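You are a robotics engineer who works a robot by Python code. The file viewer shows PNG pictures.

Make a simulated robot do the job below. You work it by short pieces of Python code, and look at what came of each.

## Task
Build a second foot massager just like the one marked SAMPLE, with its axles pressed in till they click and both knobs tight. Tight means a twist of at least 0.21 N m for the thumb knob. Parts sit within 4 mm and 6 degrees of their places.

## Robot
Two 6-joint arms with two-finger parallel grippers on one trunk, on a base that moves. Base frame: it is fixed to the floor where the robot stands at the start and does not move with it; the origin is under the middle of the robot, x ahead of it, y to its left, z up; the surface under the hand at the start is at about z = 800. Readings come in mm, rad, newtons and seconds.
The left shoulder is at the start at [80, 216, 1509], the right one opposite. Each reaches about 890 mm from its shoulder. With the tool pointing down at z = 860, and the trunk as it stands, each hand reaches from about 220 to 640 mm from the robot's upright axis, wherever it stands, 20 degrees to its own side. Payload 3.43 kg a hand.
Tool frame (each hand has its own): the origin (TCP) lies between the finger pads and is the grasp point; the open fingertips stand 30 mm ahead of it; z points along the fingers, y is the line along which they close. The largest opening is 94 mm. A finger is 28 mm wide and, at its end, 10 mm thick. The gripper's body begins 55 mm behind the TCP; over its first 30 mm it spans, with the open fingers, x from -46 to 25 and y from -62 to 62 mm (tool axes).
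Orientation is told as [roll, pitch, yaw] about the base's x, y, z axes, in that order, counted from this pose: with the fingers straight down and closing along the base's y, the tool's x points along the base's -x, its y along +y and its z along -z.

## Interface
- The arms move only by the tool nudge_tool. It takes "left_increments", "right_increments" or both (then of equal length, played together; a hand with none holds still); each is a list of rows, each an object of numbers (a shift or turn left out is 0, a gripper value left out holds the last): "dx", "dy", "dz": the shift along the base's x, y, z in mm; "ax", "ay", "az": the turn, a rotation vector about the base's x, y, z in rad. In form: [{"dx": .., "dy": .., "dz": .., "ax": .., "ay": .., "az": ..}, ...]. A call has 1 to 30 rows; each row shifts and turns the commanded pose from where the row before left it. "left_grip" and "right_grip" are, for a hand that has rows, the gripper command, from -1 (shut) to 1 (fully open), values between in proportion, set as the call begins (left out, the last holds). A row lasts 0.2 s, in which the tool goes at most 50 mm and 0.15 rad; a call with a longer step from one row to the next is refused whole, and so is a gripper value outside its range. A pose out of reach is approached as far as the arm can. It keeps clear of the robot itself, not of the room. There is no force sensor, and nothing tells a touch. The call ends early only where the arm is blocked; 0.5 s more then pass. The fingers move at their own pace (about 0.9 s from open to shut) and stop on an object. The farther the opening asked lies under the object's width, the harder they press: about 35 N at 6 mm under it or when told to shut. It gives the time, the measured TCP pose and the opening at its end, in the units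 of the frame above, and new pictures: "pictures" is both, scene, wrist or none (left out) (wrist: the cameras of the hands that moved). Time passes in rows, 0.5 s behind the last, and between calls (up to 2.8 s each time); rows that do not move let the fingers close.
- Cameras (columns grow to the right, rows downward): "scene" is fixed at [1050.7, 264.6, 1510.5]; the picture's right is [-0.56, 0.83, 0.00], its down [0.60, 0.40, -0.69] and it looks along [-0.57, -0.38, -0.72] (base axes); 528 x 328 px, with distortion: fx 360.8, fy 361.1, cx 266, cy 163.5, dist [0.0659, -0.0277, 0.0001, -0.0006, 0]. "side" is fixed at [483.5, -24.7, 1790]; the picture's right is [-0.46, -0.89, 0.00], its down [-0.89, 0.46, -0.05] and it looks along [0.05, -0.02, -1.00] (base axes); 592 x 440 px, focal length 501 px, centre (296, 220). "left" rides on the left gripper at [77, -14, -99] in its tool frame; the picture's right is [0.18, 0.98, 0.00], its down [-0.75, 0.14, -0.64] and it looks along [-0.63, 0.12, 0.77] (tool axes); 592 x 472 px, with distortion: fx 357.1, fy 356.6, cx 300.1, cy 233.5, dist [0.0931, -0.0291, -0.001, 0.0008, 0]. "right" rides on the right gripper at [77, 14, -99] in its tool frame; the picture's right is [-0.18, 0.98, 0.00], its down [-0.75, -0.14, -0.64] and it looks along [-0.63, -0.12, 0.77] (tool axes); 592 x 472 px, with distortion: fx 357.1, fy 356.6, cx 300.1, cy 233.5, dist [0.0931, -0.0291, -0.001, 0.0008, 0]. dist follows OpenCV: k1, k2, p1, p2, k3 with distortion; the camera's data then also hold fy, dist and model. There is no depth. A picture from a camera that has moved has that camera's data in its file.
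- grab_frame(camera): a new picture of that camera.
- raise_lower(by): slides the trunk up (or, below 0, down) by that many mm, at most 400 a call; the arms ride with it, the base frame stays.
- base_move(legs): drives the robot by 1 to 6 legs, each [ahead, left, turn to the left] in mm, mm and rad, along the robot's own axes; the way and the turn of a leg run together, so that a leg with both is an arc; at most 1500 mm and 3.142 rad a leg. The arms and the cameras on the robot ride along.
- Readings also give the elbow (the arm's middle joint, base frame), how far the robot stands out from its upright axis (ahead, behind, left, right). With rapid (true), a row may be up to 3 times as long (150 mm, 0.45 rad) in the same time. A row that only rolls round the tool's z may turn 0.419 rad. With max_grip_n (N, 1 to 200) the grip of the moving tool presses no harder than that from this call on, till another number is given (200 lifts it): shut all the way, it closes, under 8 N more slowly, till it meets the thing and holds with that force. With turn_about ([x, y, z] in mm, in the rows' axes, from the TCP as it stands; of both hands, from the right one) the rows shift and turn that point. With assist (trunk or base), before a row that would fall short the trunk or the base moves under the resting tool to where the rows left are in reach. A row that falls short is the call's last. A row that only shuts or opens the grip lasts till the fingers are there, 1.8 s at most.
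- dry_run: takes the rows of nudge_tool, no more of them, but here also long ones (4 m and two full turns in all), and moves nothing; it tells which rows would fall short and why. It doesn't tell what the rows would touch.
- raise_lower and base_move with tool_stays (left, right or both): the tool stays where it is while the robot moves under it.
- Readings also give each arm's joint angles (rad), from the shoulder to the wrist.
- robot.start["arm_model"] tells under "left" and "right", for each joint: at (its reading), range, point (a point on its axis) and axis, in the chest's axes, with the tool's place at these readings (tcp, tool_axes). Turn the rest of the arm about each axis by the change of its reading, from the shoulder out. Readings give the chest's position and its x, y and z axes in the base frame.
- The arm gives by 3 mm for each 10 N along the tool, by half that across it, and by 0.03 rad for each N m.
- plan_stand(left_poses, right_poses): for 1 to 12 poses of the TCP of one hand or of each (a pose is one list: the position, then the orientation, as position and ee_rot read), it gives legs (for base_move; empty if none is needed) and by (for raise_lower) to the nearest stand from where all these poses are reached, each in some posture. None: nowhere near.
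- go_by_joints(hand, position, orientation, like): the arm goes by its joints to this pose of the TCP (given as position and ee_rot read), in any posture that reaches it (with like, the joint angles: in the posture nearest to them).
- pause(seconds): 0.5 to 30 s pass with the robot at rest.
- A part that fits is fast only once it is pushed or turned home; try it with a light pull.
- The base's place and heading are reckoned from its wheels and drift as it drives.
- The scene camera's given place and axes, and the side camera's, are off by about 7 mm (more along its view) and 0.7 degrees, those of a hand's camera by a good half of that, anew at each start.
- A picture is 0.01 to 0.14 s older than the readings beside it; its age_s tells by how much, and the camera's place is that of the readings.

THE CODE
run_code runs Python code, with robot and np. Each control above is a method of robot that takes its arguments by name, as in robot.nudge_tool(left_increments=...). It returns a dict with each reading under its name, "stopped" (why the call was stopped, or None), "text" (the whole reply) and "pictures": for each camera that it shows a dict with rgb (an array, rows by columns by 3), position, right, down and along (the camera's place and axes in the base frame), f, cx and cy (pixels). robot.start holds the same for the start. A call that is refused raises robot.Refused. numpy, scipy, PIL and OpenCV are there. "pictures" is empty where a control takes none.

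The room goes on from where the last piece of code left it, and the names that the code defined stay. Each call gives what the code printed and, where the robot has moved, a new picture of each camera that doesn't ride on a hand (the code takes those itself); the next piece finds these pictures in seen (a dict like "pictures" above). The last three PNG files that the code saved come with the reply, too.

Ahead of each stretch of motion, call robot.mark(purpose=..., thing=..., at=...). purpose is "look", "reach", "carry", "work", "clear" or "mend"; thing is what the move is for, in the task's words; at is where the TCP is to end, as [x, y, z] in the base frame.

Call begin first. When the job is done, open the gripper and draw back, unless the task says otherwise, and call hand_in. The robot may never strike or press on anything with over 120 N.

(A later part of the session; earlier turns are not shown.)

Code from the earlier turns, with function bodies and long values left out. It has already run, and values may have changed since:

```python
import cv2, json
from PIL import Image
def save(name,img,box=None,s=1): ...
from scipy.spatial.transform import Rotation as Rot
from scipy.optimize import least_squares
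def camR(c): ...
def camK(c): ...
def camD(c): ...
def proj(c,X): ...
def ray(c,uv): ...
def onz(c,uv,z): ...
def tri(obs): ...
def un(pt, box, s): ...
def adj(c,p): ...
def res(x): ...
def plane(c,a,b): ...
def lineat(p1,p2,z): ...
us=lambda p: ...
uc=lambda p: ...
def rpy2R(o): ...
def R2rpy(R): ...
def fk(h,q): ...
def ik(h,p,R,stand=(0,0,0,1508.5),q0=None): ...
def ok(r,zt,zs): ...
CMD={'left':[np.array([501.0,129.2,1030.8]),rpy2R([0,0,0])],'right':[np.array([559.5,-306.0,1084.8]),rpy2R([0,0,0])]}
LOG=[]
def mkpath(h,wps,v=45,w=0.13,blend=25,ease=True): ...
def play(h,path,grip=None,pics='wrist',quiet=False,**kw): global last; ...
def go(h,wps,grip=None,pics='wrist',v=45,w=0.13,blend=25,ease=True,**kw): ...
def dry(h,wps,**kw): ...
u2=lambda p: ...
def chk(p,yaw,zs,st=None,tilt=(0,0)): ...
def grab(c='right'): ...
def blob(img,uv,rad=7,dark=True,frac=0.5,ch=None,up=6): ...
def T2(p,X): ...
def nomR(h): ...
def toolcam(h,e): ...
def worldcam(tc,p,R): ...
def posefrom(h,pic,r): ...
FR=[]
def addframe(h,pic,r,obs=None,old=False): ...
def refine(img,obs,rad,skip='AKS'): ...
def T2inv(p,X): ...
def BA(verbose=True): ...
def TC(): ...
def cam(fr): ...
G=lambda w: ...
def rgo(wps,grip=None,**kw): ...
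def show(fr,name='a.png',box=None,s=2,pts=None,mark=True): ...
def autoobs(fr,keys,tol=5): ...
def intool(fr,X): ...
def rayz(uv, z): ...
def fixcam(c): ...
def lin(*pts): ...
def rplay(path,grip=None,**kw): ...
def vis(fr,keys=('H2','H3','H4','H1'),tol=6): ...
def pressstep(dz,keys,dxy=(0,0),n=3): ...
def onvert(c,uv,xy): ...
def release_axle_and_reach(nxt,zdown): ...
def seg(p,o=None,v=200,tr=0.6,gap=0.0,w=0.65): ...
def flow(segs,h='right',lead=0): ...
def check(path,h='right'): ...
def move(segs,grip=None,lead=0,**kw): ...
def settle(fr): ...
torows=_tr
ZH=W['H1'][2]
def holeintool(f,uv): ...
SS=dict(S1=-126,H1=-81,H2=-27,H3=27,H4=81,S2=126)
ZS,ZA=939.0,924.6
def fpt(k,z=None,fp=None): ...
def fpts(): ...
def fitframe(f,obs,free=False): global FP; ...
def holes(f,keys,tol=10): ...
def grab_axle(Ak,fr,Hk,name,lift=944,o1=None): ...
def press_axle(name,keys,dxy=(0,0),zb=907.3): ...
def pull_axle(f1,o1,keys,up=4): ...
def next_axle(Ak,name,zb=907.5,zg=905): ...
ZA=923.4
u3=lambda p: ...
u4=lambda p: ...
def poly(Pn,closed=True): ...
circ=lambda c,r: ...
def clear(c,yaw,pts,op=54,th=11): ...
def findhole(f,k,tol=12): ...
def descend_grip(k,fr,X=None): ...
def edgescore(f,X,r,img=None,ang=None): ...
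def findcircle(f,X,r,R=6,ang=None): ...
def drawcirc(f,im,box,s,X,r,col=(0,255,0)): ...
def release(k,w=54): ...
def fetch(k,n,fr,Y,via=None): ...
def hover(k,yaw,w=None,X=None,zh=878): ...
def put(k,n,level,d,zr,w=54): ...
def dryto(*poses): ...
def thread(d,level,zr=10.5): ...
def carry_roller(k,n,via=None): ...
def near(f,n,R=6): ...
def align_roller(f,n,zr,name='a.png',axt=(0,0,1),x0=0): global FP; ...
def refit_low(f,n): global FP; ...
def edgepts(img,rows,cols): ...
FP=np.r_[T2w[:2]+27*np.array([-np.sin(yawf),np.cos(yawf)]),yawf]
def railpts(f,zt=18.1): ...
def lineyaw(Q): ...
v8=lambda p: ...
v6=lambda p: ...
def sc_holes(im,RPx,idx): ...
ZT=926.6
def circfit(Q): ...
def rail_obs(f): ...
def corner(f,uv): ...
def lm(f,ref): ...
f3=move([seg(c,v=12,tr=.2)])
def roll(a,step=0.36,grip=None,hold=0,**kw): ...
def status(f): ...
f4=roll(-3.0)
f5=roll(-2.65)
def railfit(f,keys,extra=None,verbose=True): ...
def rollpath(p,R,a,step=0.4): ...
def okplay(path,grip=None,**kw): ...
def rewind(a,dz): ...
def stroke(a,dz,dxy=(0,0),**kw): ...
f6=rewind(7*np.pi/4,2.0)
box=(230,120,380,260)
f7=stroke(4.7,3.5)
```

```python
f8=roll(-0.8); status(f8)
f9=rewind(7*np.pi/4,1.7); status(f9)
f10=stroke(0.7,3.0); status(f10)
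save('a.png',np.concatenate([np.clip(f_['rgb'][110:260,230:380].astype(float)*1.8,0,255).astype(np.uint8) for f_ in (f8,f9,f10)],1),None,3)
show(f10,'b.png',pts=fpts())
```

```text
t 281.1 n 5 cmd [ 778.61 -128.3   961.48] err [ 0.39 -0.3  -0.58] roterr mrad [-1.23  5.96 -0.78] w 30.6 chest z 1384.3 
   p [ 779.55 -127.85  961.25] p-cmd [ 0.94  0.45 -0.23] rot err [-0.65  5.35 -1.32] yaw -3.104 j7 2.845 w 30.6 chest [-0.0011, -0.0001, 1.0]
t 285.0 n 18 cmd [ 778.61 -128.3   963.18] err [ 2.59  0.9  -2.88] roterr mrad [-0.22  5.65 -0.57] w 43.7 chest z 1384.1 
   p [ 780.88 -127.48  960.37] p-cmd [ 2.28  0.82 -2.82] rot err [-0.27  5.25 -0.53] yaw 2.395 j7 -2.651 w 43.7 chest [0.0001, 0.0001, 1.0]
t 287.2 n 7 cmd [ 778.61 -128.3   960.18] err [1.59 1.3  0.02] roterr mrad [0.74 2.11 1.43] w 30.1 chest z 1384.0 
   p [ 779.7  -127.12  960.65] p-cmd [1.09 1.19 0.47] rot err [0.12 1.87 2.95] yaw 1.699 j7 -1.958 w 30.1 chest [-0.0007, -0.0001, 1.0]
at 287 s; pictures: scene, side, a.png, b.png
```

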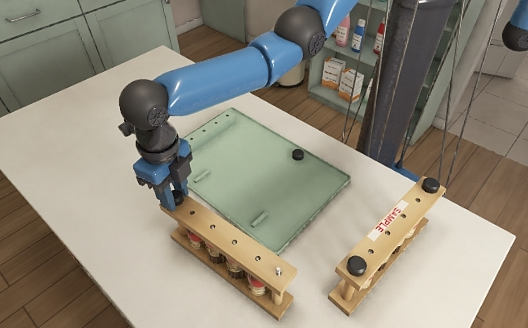

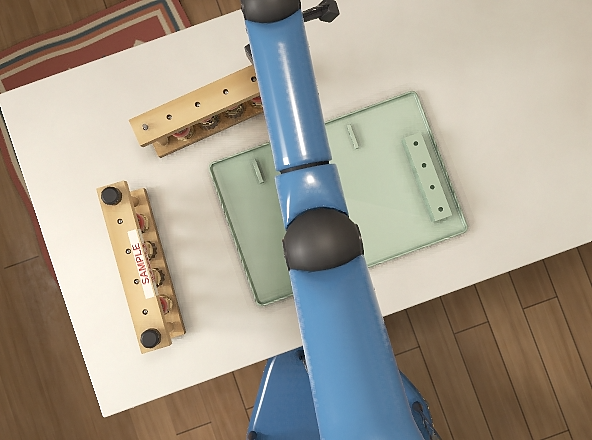

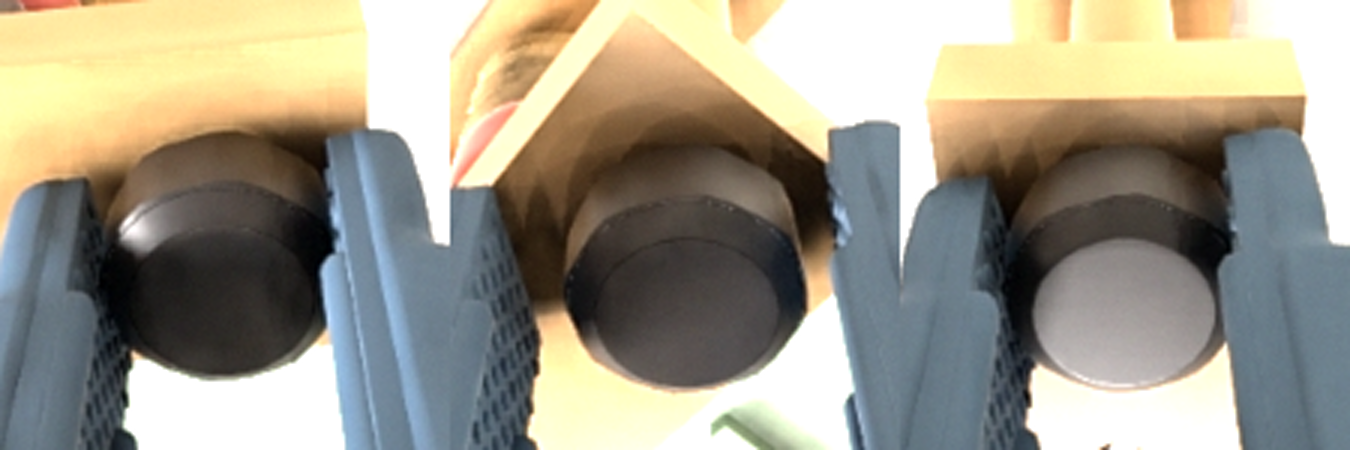

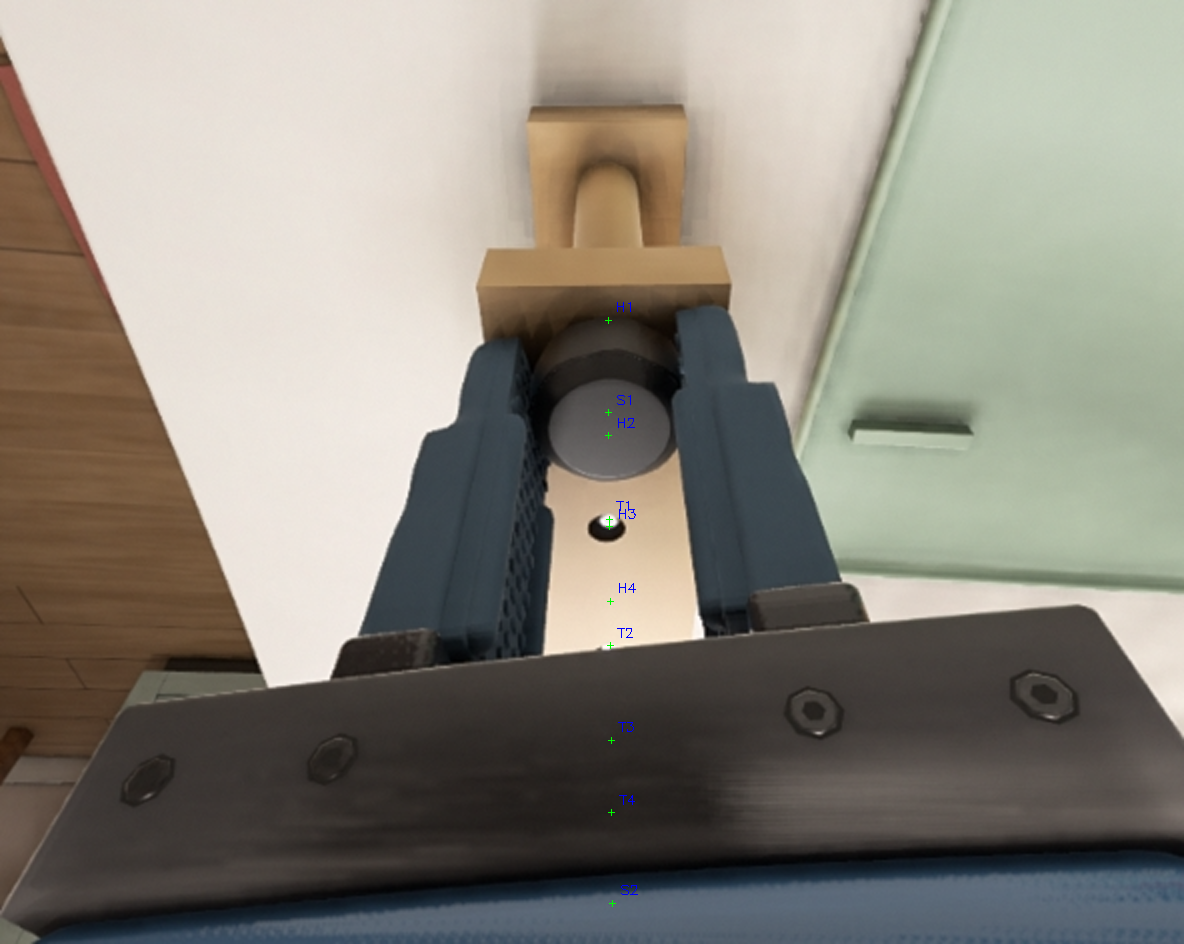

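```python
def gray(im): return cv2.cvtColor(im,cv2.COLOR_RGB2GRAY).astype(np.float32)
def shift(ref,im,box,R=25):
    a=gray(ref)[box[1]:box[3],box[0]:box[2]]; b=gray(im)[max(0,box[1]-R):box[3]+R,box[0]-R:box[2]+R]
    m=cv2.matchTemplate(b,a,cv2.TM_CCOEFF_NORMED); j,i=np.unravel_index(m.argmax(),m.shape)
    sub=lambda l,c,r:0.5*(l-r)/(l-2*c+r)
    di=sub(m[j,i-1],m[j,i],m[j,i+1]) if 0<i<m.shape[1]-1 else 0; dj=sub(m[j-1,i],m[j,i],m[j+1,i]) if 0<j<m.shape[0]-1 else 0
    return np.array([i+di-R,j+dj-min(R,box[1])]),m.max()
def lag(f): return 1000*Rot.from_matrix(f['R0']@CMD['right'][1].T).as_rotvec()[2]
def feel(box,step=0.25,nmax=12,lim=9):
    ref=grab('side')['rgb']; tot=0
    for i in range(nmax):
        if FR[-1]['q'][6]+step>2.9: print('wrist at end'); break
        f=roll(-step,quiet=True); tot+=step; sh,q=shift(ref,grab('side')['rgb'],box); L=lag(f)
        print('turned %.2f lag %.1f z %.1f w %.1f far end shift'%(tot,L,f['p0'][2],f['w']),sh.round(2),'j1-j7 sum',round(f['q'][0]+f['q'][6]+R2rpy(CMD['right'][1])[2],4))
        if L>lim or np.linalg.norm(sh)>0.8: break
    return f
f=feel((125,112,175,160))
show(f,'b.png',pts=fpts())
```

```text
turned 0.25 lag -0.1 z 960.2 w 30.1 far end shift [ 0.01 -0.  ] j1-j7 sum 0.8296
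turned 0.50 lag 2.0 z 960.8 w 30.1 far end shift [0.01 0.  ] j1-j7 sum 0.8276
turned 0.75 lag 1.9 z 960.2 w 30.1 far end shift [0. 0.] j1-j7 sum 0.8286
turned 1.00 lag 2.7 z 960.7 w 30.1 far end shift [-0.01 -0.01] j1-j7 sum 0.8266
turned 1.25 lag 2.2 z 960.1 w 30.1 far end shift [-0.04 -0.03] j1-j7 sum 0.8256
turned 1.50 lag 2.1 z 960.3 w 30.1 far end shift [-0.03 -0.02] j1-j7 sum 0.8256
turned 1.75 lag 2.5 z 960.6 w 30.1 far end shift [-0.02 -0.01] j1-j7 sum 0.8246
turned 2.00 lag 3.1 z 961.0 w 30.1 far end shift [-0.04 -0.03] j1-j7 sum 0.8266
turned 2.25 lag 3.3 z 960.3 w 30.1 far end shift [-0.05 -0.04] j1-j7 sum 0.8256
turned 2.50 lag 4.2 z 960.6 w 30.1 far end shift [-0.05 -0.04] j1-j7 sum 0.8246
turned 2.75 lag 4.5 z 960.6 w 30.1 far end shift [-0.04 -0.02] j1-j7 sum 0.8246
turned 3.00 lag 3.3 z 960.2 w 30.1 far end shift [-0.02 -0.02] j1-j7 sum 0.8266
at 293 s; pictures: scene, side, b.png
```

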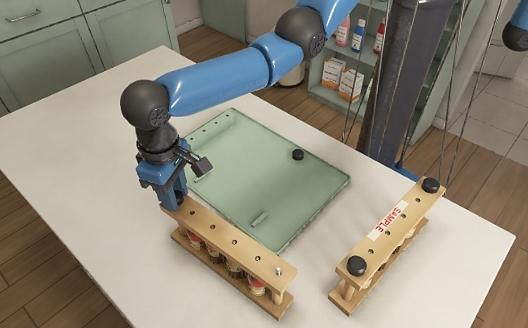

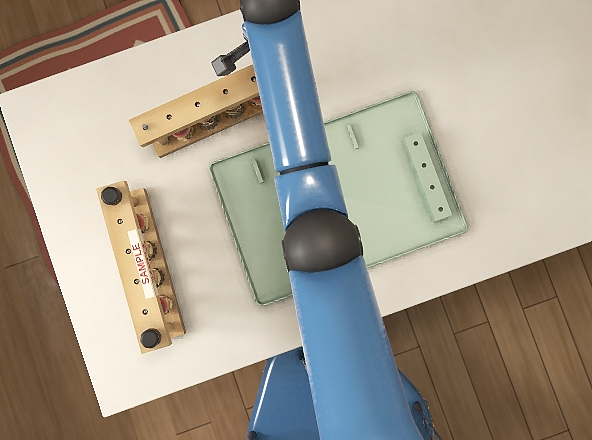

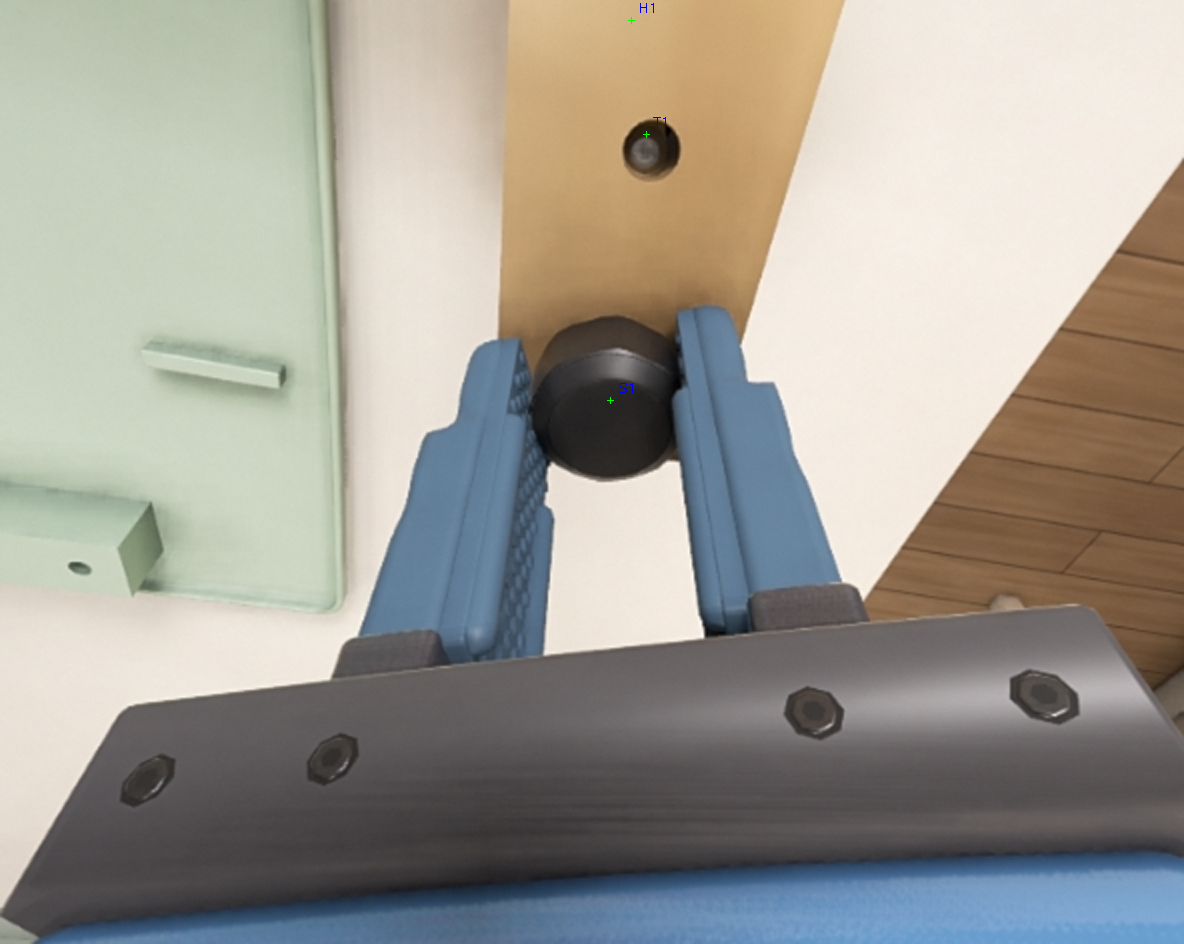

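```python
sel=[f10]+FR[-12:]
tiles=[np.clip(f_['rgb'][145:250,255:350].astype(float)*2.2,0,255).astype(np.uint8) for f_ in sel[::2]]+[np.clip(f8['rgb'][145:250,255:350].astype(float)*2.2,0,255).astype(np.uint8)]
save('a.png',np.concatenate([np.concatenate(tiles[:4],1),np.concatenate(tiles[4:8],1)],0),None,3.5)
for f_ in [f3,f4,f5,f6,f7,f8,f9]+sel: print(f_['p0'].round(1),R2rpy(f_['R0'])[2].round(2),f_['q'],f_['w'])
save('b.png',seen['scene']['rgb'],(150,170,220,240),12)
```

```text
[ 779.  -127.1  965.9] 2.55 [1.087, 0.843, 0.0, 0.84, -0.002, -1.682, -2.812] 29.8
[ 779.2 -126.9  964.3] -0.45 [1.089, 0.845, 0.0, 0.836, 0.0, -1.681, 0.192] 29.8
[ 779.3 -128.   963.5] -3.1 [1.087, 0.843, 0.0, 0.838, -0.005, -1.681, 2.838] 29.8
[ 778.8 -127.6  961.8] 2.4 [1.087, 0.836, 0.0, 0.846, 0.0, -1.682, -2.662] 44.1
[ 779.7 -128.6  961.8] -2.3 [1.087, 0.84, 0.0, 0.834, -0.003, -1.676, 2.042] 30.6
[ 779.5 -127.9  961.3] -3.1 [1.087, 0.848, 0.0, 0.819, -0.003, -1.672, 2.845] 30.6
[ 780.9 -127.5  960.4] 2.4 [1.086, 0.852, 0.0, 0.812, -0.002, -1.669, -2.651] 43.7
[ 779.7 -127.1  960.7] 1.7 [1.087, 0.848, 0.0, 0.819, 0.0, -1.669, -1.958] 30.1
[ 779.4 -127.3  960.2] 1.45 [1.089, 0.845, 0.0, 0.824, 0.0, -1.67, -1.705] 30.1
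[ 779.1 -126.6  960.8] 1.2 [1.089, 0.843, 0.0, 0.827, 0.0, -1.67, -1.457] 30.1
[ 779.4 -126.5  960.2] 0.95 [1.089, 0.841, 0.0, 0.829, 0.0, -1.67, -1.206] 30.1
[ 779.  -126.9  960.7] 0.7 [1.089, 0.843, 0.0, 0.824, 0.002, -1.669, -0.958] 30.1
[ 780.1 -126.4  960.1] 0.45 [1.087, 0.846, 0.0, 0.819, 0.0, -1.667, -0.707] 30.1
[ 779.6 -125.7  960.3] 0.2 [1.087, 0.843, 0.0, 0.826, 0.0, -1.669, -0.457] 30.1
[ 779.2 -127.1  960.6] -0.05 [1.087, 0.843, 0.0, 0.827, 0.0, -1.669, -0.208] 30.1
[ 779.1 -126.9  961. ] -0.3 [1.087, 0.845, 0.0, 0.822, 0.0, -1.667, 0.044] 30.1
[ 779.4 -126.3  960.3] -0.55 [1.087, 0.845, 0.0, 0.822, -0.002, -1.667, 0.293] 30.1
[ 780.1 -126.2  960.6] -0.8 [1.086, 0.845, 0.0, 0.82, 0.0, -1.667, 0.543] 30.1
[ 779.6 -127.3  960.6] -1.05 [1.087, 0.843, 0.0, 0.826, 0.0, -1.669, 0.792] 30.1
[ 779.7 -126.8  960.2] -1.3 [1.087, 0.843, 0.0, 0.826, -0.002, -1.667, 1.044] 30.1
at 293 s; pictures: a.png, b.png
```

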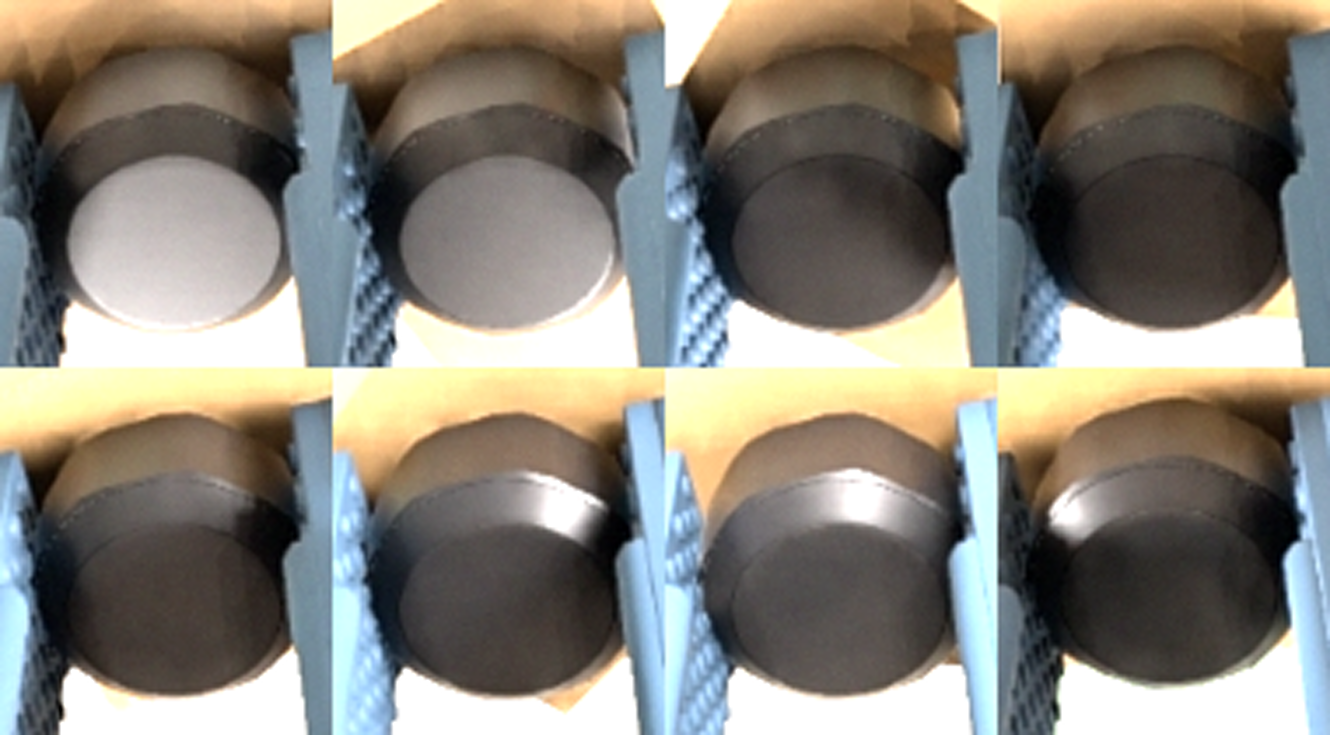

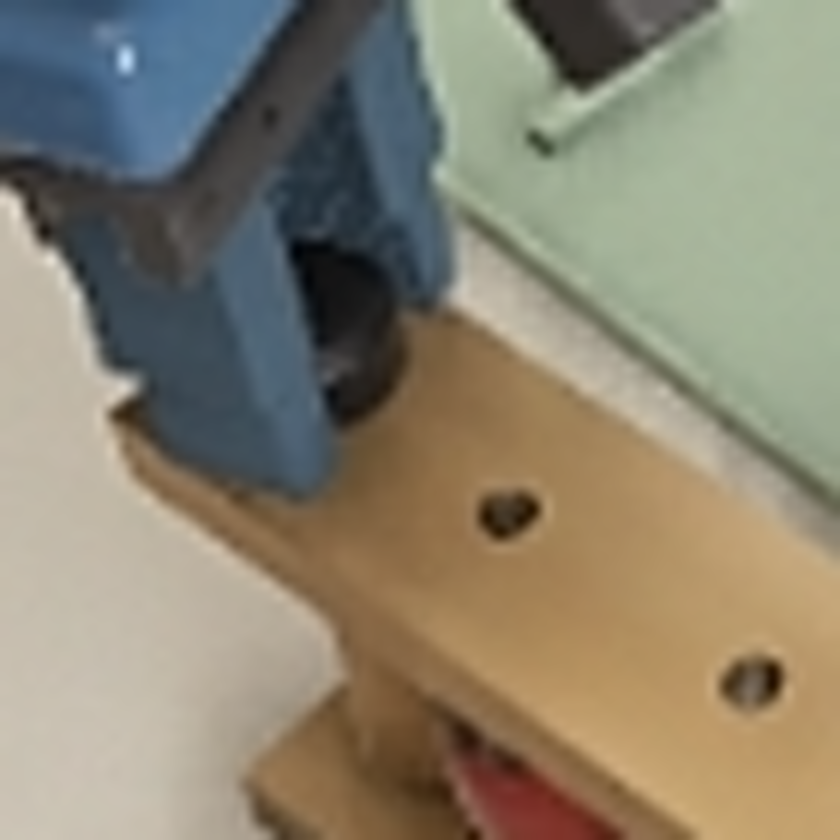

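```python
print(CMD['right'][0], R2rpy(CMD['right'][1]))
print(len(FR), FR[-1]['p'], FR[-1]['q'], FR[-1]['w'])
```

```text
[ 778.61 -128.3   960.18] [ 0.   0.  -1.3]
158 [ 779.68 -126.8   960.18] [1.087, 0.843, 0.0, 0.826, -0.002, -1.667, 1.044] 30.1
at 293 s; pictures: none, as the robot has not moved
```

```python
g=grab('right'); Image.fromarray(cv2.resize(g['rgb'],None,fx=2,fy=2,interpolation=cv2.INTER_CUBIC)).save('a.png')
s=grab('scene'); Image.fromarray(cv2.resize(s['rgb'],None,fx=2.5,fy=2.5,interpolation=cv2.INTER_CUBIC)).save('b.png')
s=grab('side'); Image.fromarray(cv2.resize(s['rgb'],None,fx=2,fy=2,interpolation=cv2.INTER_CUBIC)).save('c.png')
```

```text
at 293 s; pictures: a.png, b.png, c.png
```

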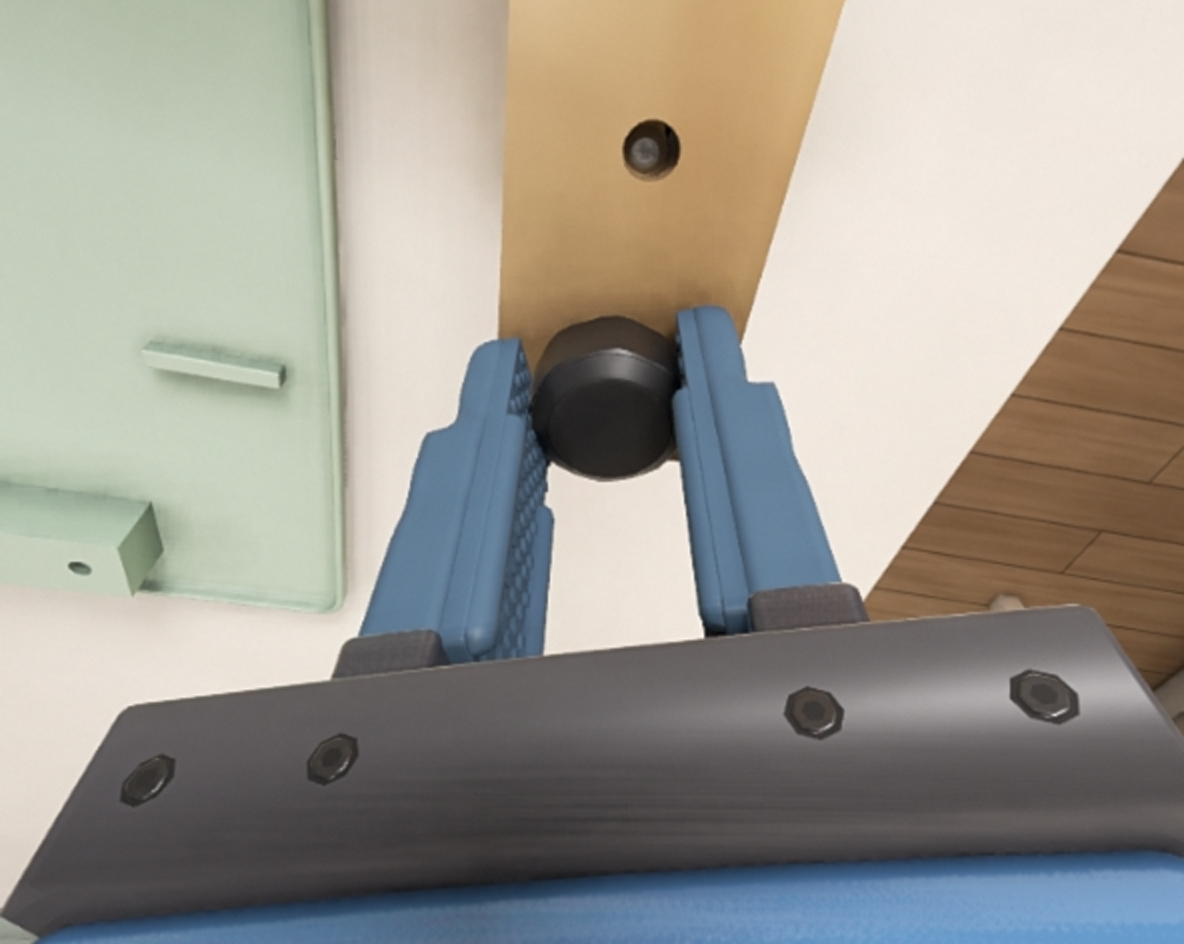

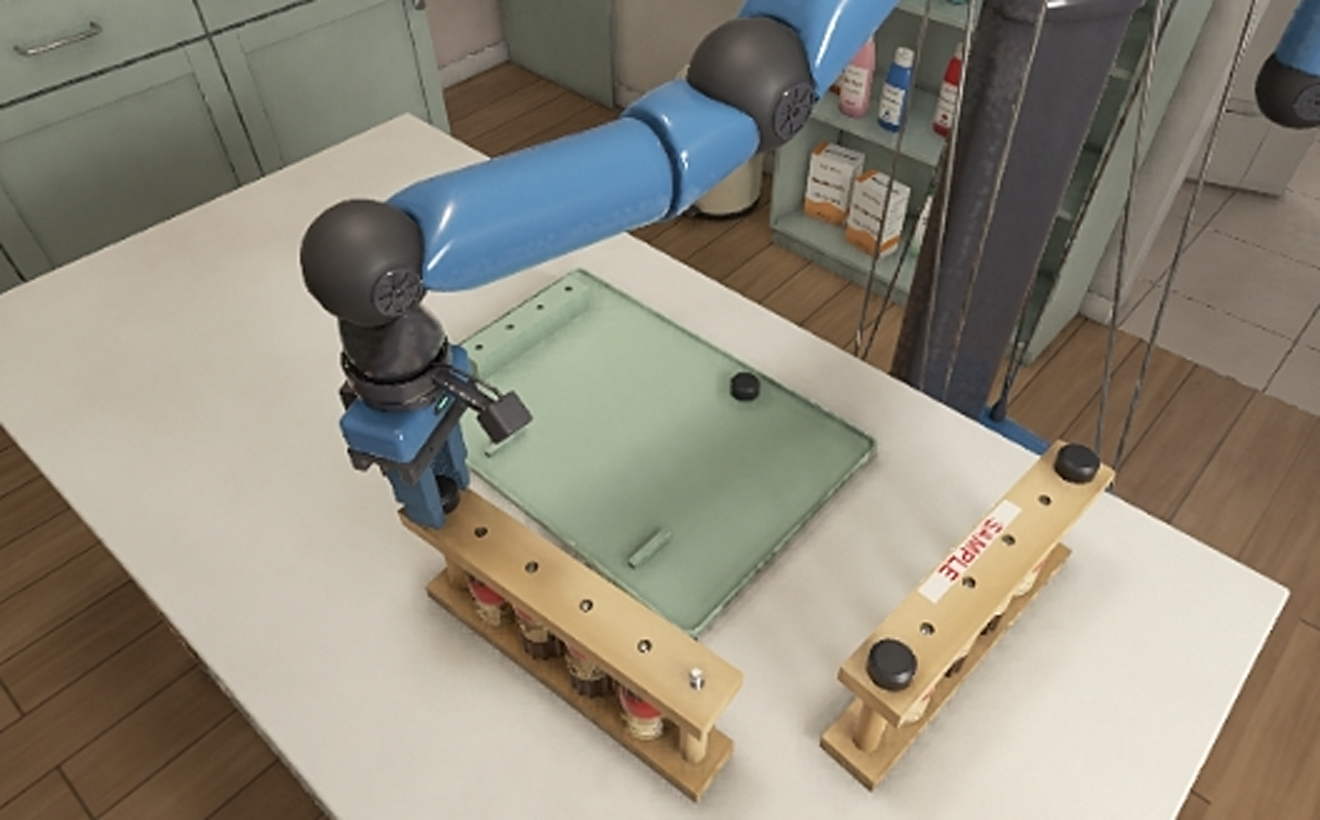

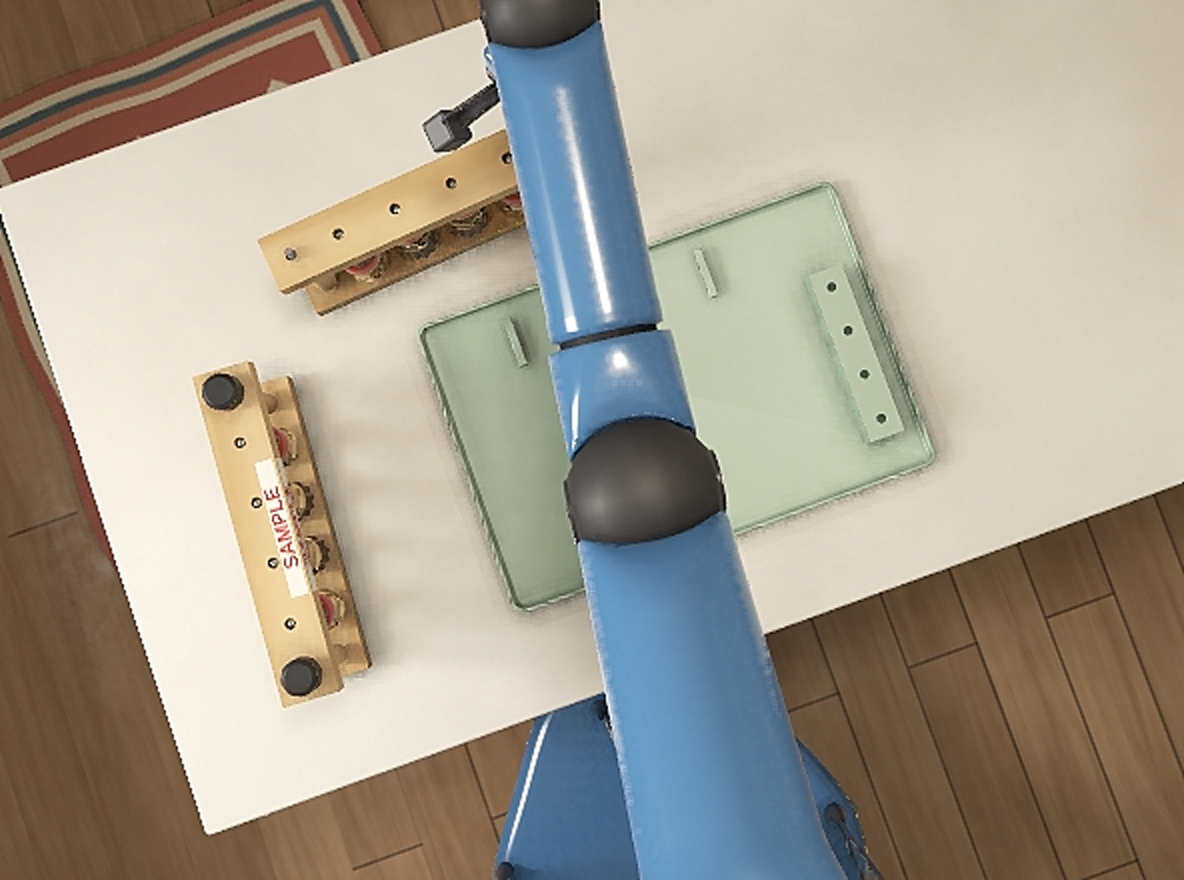

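```python
for h,c,o,r in LOG[-32:]:
    R=rpy2R(r['right_ee_rot']); e=1000*Rot.from_matrix(R@rpy2R(o).T).as_rotvec()
    print(r['t'],'cmd',c.round(1),'yaw',round(o[2],2),'pos',r['right_position'],'e',e.round(1),'w',r['right_gripper_width'],'j',r['right_joint angles'],'chz',r['chest position'][2])
```

```text
244.6 cmd [784.   -7.4 981. ] yaw 1.53 pos [785.9, -7.9, 977.2] e [ 1.  -0.  -0.5] w 49.5 j [0.892, 0.785, 0.0, 0.993, 0.002, -1.778, -1.595] chz 1383.9
246.4 cmd [783.7  -6.  969. ] yaw 1.53 pos [784.1, -5.8, 967.4] e [ 1.1  2.  -0.5] w 49.5 j [0.888, 0.778, 0.0, 0.972, 0.002, -1.751, -1.592] chz 1383.9
247.9 cmd [783.7  -6.  944.5] yaw 1.53 pos [785.5, -5.5, 944.6] e [ 1.  -0.  -0.5] w 49.5 j [0.888, 0.778, 0.0, 0.901, 0.002, -1.679, -1.592] chz 1384.0
248.5 cmd [783.7  -6.  941. ] yaw 1.53 pos [785.4, -5.5, 944.6] e [ 1.  -1.  -0.5] w 49.5 j [0.888, 0.78, 0.0, 0.895, 0.002, -1.676, -1.592] chz 1384.3
249.4 cmd [783.7  -6.  945. ] yaw 1.53 pos [786.0, -7.0, 943.5] e [ 1.  -0.  -0.5] w 64.5 j [0.888, 0.777, 0.0, 0.901, 0.002, -1.676, -1.592] chz 1384.4
253.7 cmd [ 413.7 -113.5  864. ] yaw -0.12 pos [414.5, -113.8, 861.1] e [2.5 3.7 2. ] w 64.5 j [1.388, -0.229, 0.0, 2.049, 0.0, -1.826, -0.44] chz 1384.4
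255.2 cmd [ 411.4 -113.9  839.2] yaw 0.06 pos [412.4, -113.2, 837.4] e [ 1.8  3.1 -3. ] w 42.7 j [1.393, -0.241, 0.0, 1.986, 0.0, -1.749, -0.621] chz 1384.4
256.2 cmd [ 411.4 -113.9  839.2] yaw 0.06 pos [412.6, -113.4, 837.0] e [ 1.8  3.1 -3. ] w 29.8 j [1.393, -0.239, 0.0, 1.984, -0.002, -1.747, -0.621] chz 1384.4
261.2 cmd [ 761.3 -115.   982. ] yaw 2.55 pos [763.1, -114.0, 978.8] e [-1.4 -0.3 -6. ] w 29.8 j [1.072, 0.761, 0.0, 1.042, 0.0, -1.803, -2.789] chz 1384.4
262.9 cmd [ 778.5 -130.2  978. ] yaw 2.55 pos [780.2, -129.7, 975.8] e [-2.5 -1.9 -6. ] w 29.8 j [1.091, 0.841, 0.0, 0.878, 0.0, -1.719, -2.806] chz 1384.4
263.8 cmd [ 778.6 -127.8  977. ] yaw 2.55 pos [779.8, -126.9, 974.9] e [ 0.3 -1.4 -7. ] w 29.8 j [1.086, 0.84, 0.0, 0.88, 0.0, -1.717, -2.801] chz 1384.4
264.9 cmd [ 778.6 -128.3  968. ] yaw 2.55 pos [779.3, -127.2, 965.0] e [-2.5  1.7 -1. ] w 29.8 j [1.087, 0.84, 0.0, 0.848, -0.002, -1.689, -2.808] chz 1384.4
265.7 cmd [ 778.6 -128.3  963. ] yaw 2.55 pos [779.1, -127.2, 965.0] e [-3.6  0.   1. ] w 29.8 j [1.087, 0.843, 0.0, 0.84, -0.002, -1.682, -2.812] chz 1384.5
268.3 cmd [ 778.6 -128.3  963. ] yaw -0.45 pos [779.5, -127.1, 964.4] e [ 1.8 -0.9 -1. ] w 29.8 j [1.089, 0.845, 0.0, 0.836, 0.0, -1.681, 0.192] chz 1384.4
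270.7 cmd [ 778.6 -128.3  963. ] yaw -3.1 pos [779.4, -128.4, 963.0] e [-5.1  1.8  4. ] w 29.8 j [1.087, 0.843, 0.0, 0.838, -0.005, -1.681, 2.838] chz 1384.3
274.8 cmd [ 778.6 -128.3  965. ] yaw 2.4 pos [778.4, -128.1, 961.5] e [1.4 1.5 3.2] w 44.1 j [1.087, 0.836, 0.0, 0.846, 0.0, -1.682, -2.662] chz 1383.0
279.6 cmd [ 778.6 -128.3  961.5] yaw -2.3 pos [779.8, -129.2, 961.1] e [-4.3  1.2  0.2] w 30.6 j [1.087, 0.84, 0.0, 0.834, -0.003, -1.676, 2.042] chz 1384.7
281.1 cmd [ 778.6 -128.3  961.5] yaw -3.1 pos [779.0, -128.6, 960.9] e [-1.2  6.  -0.8] w 30.6 j [1.087, 0.848, 0.0, 0.819, -0.003, -1.672, 2.845] chz 1384.3
285.0 cmd [ 778.6 -128.3  963.2] yaw 2.4 pos [781.2, -127.4, 960.3] e [-0.2  5.7 -0.6] w 43.7 j [1.086, 0.852, 0.0, 0.812, -0.002, -1.669, -2.651] chz 1384.1
287.2 cmd [ 778.6 -128.3  960.2] yaw 1.7 pos [780.2, -127.0, 960.2] e [0.7 2.1 1.4] w 30.1 j [1.087, 0.848, 0.0, 0.819, 0.0, -1.669, -1.958] chz 1384.0
287.8 cmd [ 778.6 -128.3  960.2] yaw 1.45 pos [780.0, -127.0, 960.2] e [ 1.  -0.1 -1.6] w 30.1 j [1.089, 0.845, 0.0, 0.824, 0.0, -1.67, -1.705] chz 1383.9
288.4 cmd [ 778.6 -128.3  960.2] yaw 1.2 pos [779.9, -126.9, 960.1] e [ 1.9 -0.7  1.4] w 30.1 j [1.089, 0.843, 0.0, 0.827, 0.0, -1.67, -1.457] chz 1383.9
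288.9 cmd [ 778.6 -128.3  960.2] yaw 0.95 pos [779.7, -126.9, 960.1] e [0.  0.  1.4] w 30.1 j [1.089, 0.841, 0.0, 0.829, 0.0, -1.67, -1.206] chz 1383.9
289.4 cmd [ 778.6 -128.3  960.2] yaw 0.7 pos [779.7, -126.8, 960.0] e [0.  0.  2.4] w 30.1 j [1.089, 0.843, 0.0, 0.824, 0.002, -1.669, -0.958] chz 1383.9
289.9 cmd [ 778.6 -128.3  960.2] yaw 0.45 pos [779.8, -126.7, 960.0] e [-1.3  0.5  1.4] w 30.1 j [1.087, 0.846, 0.0, 0.819, 0.0, -1.667, -0.707] chz 1383.8
290.4 cmd [ 778.6 -128.3  960.2] yaw 0.2 pos [779.7, -126.5, 959.9] e [-0.8 -1.2  1.4] w 30.1 j [1.087, 0.843, 0.0, 0.826, 0.0, -1.669, -0.457] chz 1383.9
290.9 cmd [ 778.6 -128.3  960.2] yaw -0.05 pos [778.8, -127.9, 960.4] e [ 0.8 -3.   0.4] w 30.1 j [1.087, 0.843, 0.0, 0.827, 0.0, -1.669, -0.208] chz 1383.8
291.4 cmd [ 778.6 -128.3  960.2] yaw -0.3 pos [778.9, -127.8, 960.3] e [ 1.  -0.3  3.4] w 30.1 j [1.087, 0.845, 0.0, 0.822, 0.0, -1.667, 0.044] chz 1383.8
291.9 cmd [ 778.6 -128.3  960.2] yaw -0.55 pos [778.9, -127.6, 960.3] e [-0.2 -2.2  3.4] w 30.1 j [1.087, 0.845, 0.0, 0.822, -0.002, -1.667, 0.293] chz 1383.8
292.4 cmd [ 778.6 -128.3  960.2] yaw -0.8 pos [779.1, -127.5, 960.2] e [0.7 0.7 3.4] w 30.1 j [1.086, 0.845, 0.0, 0.82, 0.0, -1.667, 0.543] chz 1383.8
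292.9 cmd [ 778.6 -128.3  960.2] yaw -1.05 pos [779.1, -127.4, 960.2] e [-2.1 -2.4  2.4] w 30.1 j [1.087, 0.843, 0.0, 0.826, 0.0, -1.669, 0.792] chz 1383.8
293.4 cmd [ 778.6 -128.3  960.2] yaw -1.3 pos [779.2, -127.4, 960.1] e [-1.  -0.3  2.4] w 30.1 j [1.087, 0.843, 0.0, 0.826, -0.002, -1.667, 1.044] chz 1383.8
at 293 s; pictures: none, as the robot has not moved
```

```python
for i in range(130,len(FR)):
    f=FR[i]; print(i,f['p0'].round(1),round(R2rpy(f['R0'])[2],2),f['w'])
```

```text
130 [785.6  -5.7 943.8] 1.53 64.5
131 [ 414.8 -112.6  860.8] -0.12 64.5
132 [ 412.7 -112.3  838.2] 0.06 42.7
133 [ 412.9 -112.5  837.8] 0.06 29.8
134 [ 762.9 -112.8  979.3] 2.54 29.8
135 [ 780.1 -128.9  975.3] 2.54 29.8
136 [ 779.8 -126.3  974.8] 2.54 29.8
137 [ 779.2 -127.1  965.9] 2.55 29.8
138 [ 779.  -127.1  965.9] 2.55 29.8
139 [ 779.2 -126.9  964.3] -0.45 29.8
140 [ 779.3 -128.   963.5] -3.1 29.8
141 [ 778.8 -127.6  961.8] 2.4 44.1
142 [ 779.7 -128.6  961.8] -2.3 30.6
143 [ 779.5 -127.9  961.3] -3.1 30.6
144 [ 780.9 -127.5  960.4] 2.4 43.7
145 [ 779.7 -127.1  960.7] 1.7 30.1
146 [ 779.4 -127.3  960.2] 1.45 30.1
147 [ 779.1 -126.6  960.8] 1.2 30.1
148 [ 779.4 -126.5  960.2] 0.95 30.1
149 [ 779.  -126.9  960.7] 0.7 30.1
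150 [ 780.1 -126.4  960.1] 0.45 30.1
151 [ 779.6 -125.7  960.3] 0.2 30.1
152 [ 779.2 -127.1  960.6] -0.05 30.1
153 [ 779.1 -126.9  961. ] -0.3 30.1
154 [ 779.4 -126.3  960.3] -0.55 30.1
155 [ 780.1 -126.2  960.6] -0.8 30.1
156 [ 779.6 -127.3  960.6] -1.05 30.1
157 [ 779.7 -126.8  960.2] -1.3 30.1
at 293 s; pictures: none, as the robot has not moved
```

```python
ids=[133,138,139,140,143,148,154,157]
box=(245,140,365,260)
tiles=[]
for i in ids:
    im=FR[i]['rgb'][box[1]:box[3],box[0]:box[2]].astype(np.float32)/255
    im=(im**0.55*255).astype(np.uint8)
    im=cv2.resize(im,None,fx=3.2,fy=3.2,interpolation=cv2.INTER_CUBIC); cv2.putText(im,str(i),(5,20),0,.7,(255,0,0),2); tiles.append(im)
Image.fromarray(np.vstack([np.hstack(tiles[:4]),np.hstack(tiles[4:])])).save('a.png')
tiles=[cv2.resize(FR[i]['rgb'],None,fx=1.2,fy=1.2) for i in (139,154,140,143)]
Image.fromarray(np.vstack([np.hstack(tiles[:2]),np.hstack(tiles[2:])])).save('b.png')
print(SS,ZT,ZS,ZA,ZH,FP)
```

```text
{'S1': -126, 'H1': -81, 'H2': -27, 'H3': 27, 'H4': 81, 'S2': 126} 926.6 939.0 923.4 816.7941154374057 [785.09   0.54  -0.04]
at 293 s; pictures: a.png, b.png
```

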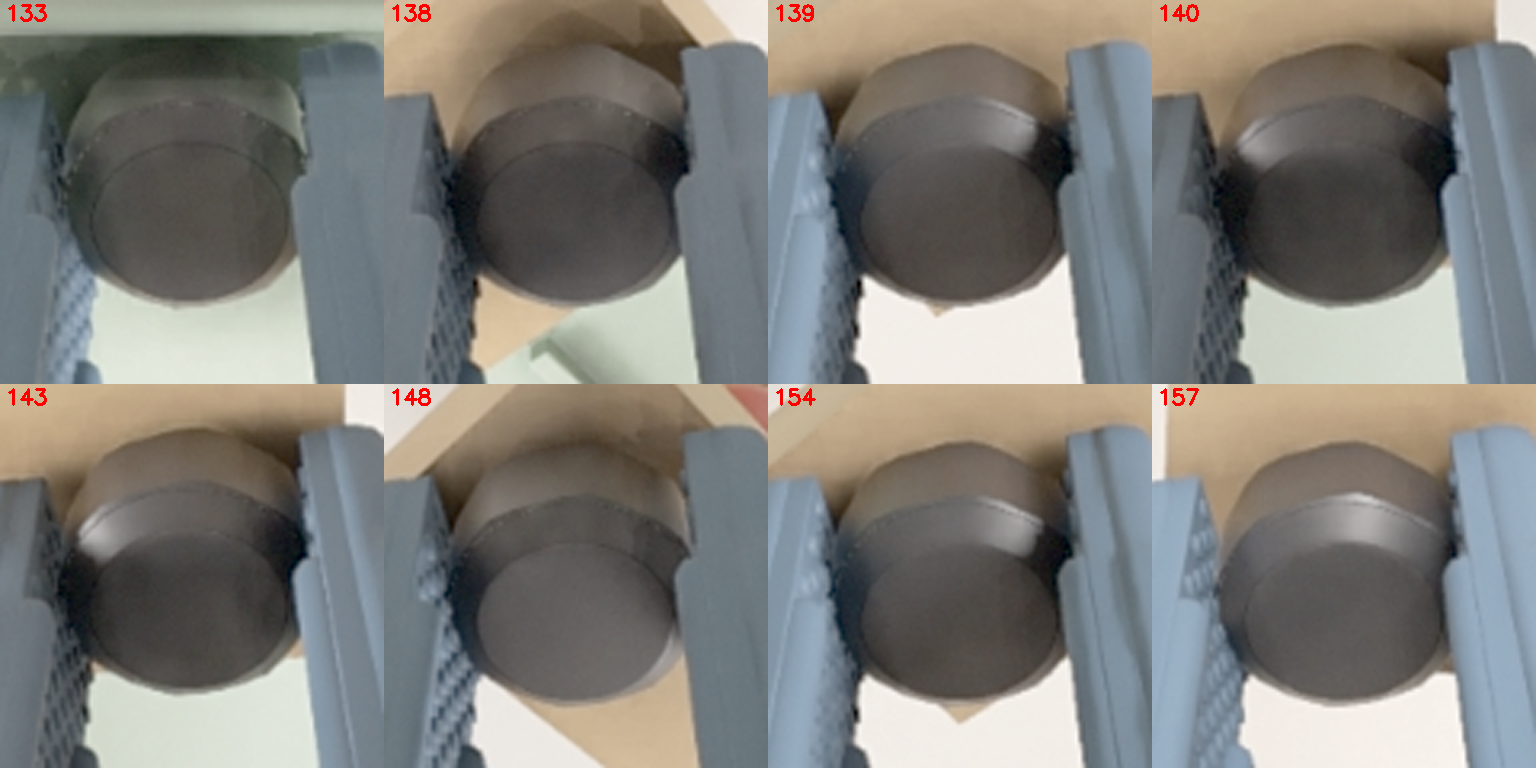

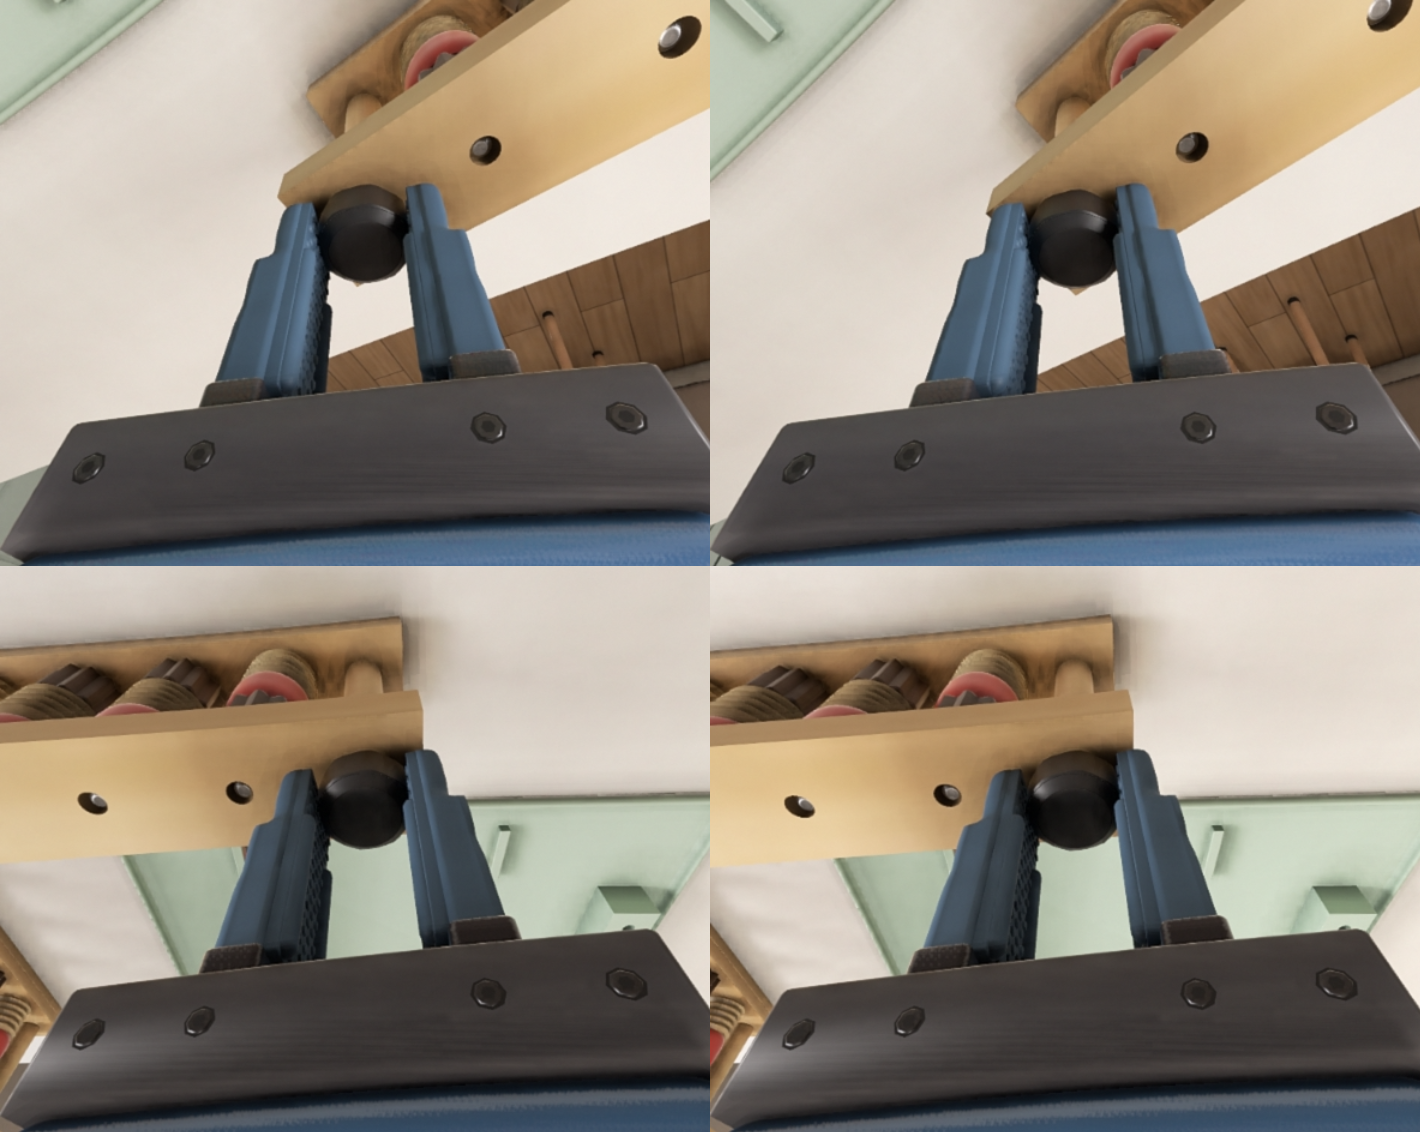

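```python
from scipy.ndimage import map_coordinates, gaussian_filter
from scipy.optimize import least_squares
tc=TC()
def railpt(s,t,z=None,fp=None):
    fp=FP if fp is None else fp; z=ZT if z is None else z
    s=np.atleast_1d(s).astype(float); t=np.atleast_1d(t).astype(float)+0*s; s=s+0*t
    return np.c_[fp[0]-s*np.sin(fp[2])+t*np.cos(fp[2]),fp[1]+s*np.cos(fp[2])+t*np.sin(fp[2]),z+0*s]
ims=[]
for i in (139,140,148,157):
    f=FR[i]; im=cv2.resize(f['rgb'][:300],None,fx=1.5,fy=1.5,interpolation=cv2.INTER_CUBIC); c=cam(f)
    for P in (railpt(np.linspace(-146,0,30),-24),railpt(np.linspace(-146,0,30),24),railpt(-146,np.linspace(-24,24,10))):
        for u in proj(c,P): cv2.circle(im,tuple(np.round((u+.5)*1.5-.5).astype(int)),1,(0,0,255),-1)
    for k in ('H1','H2'): drawcirc(f,im,np.array([0,0]),1.5,fpt(k,ZT),5)
    ims.append(im)
Image.fromarray(np.vstack([np.hstack(ims[:2]),np.hstack(ims[2:])])).save('a.png')
```

```text
at 293 s; pictures: a.png
```

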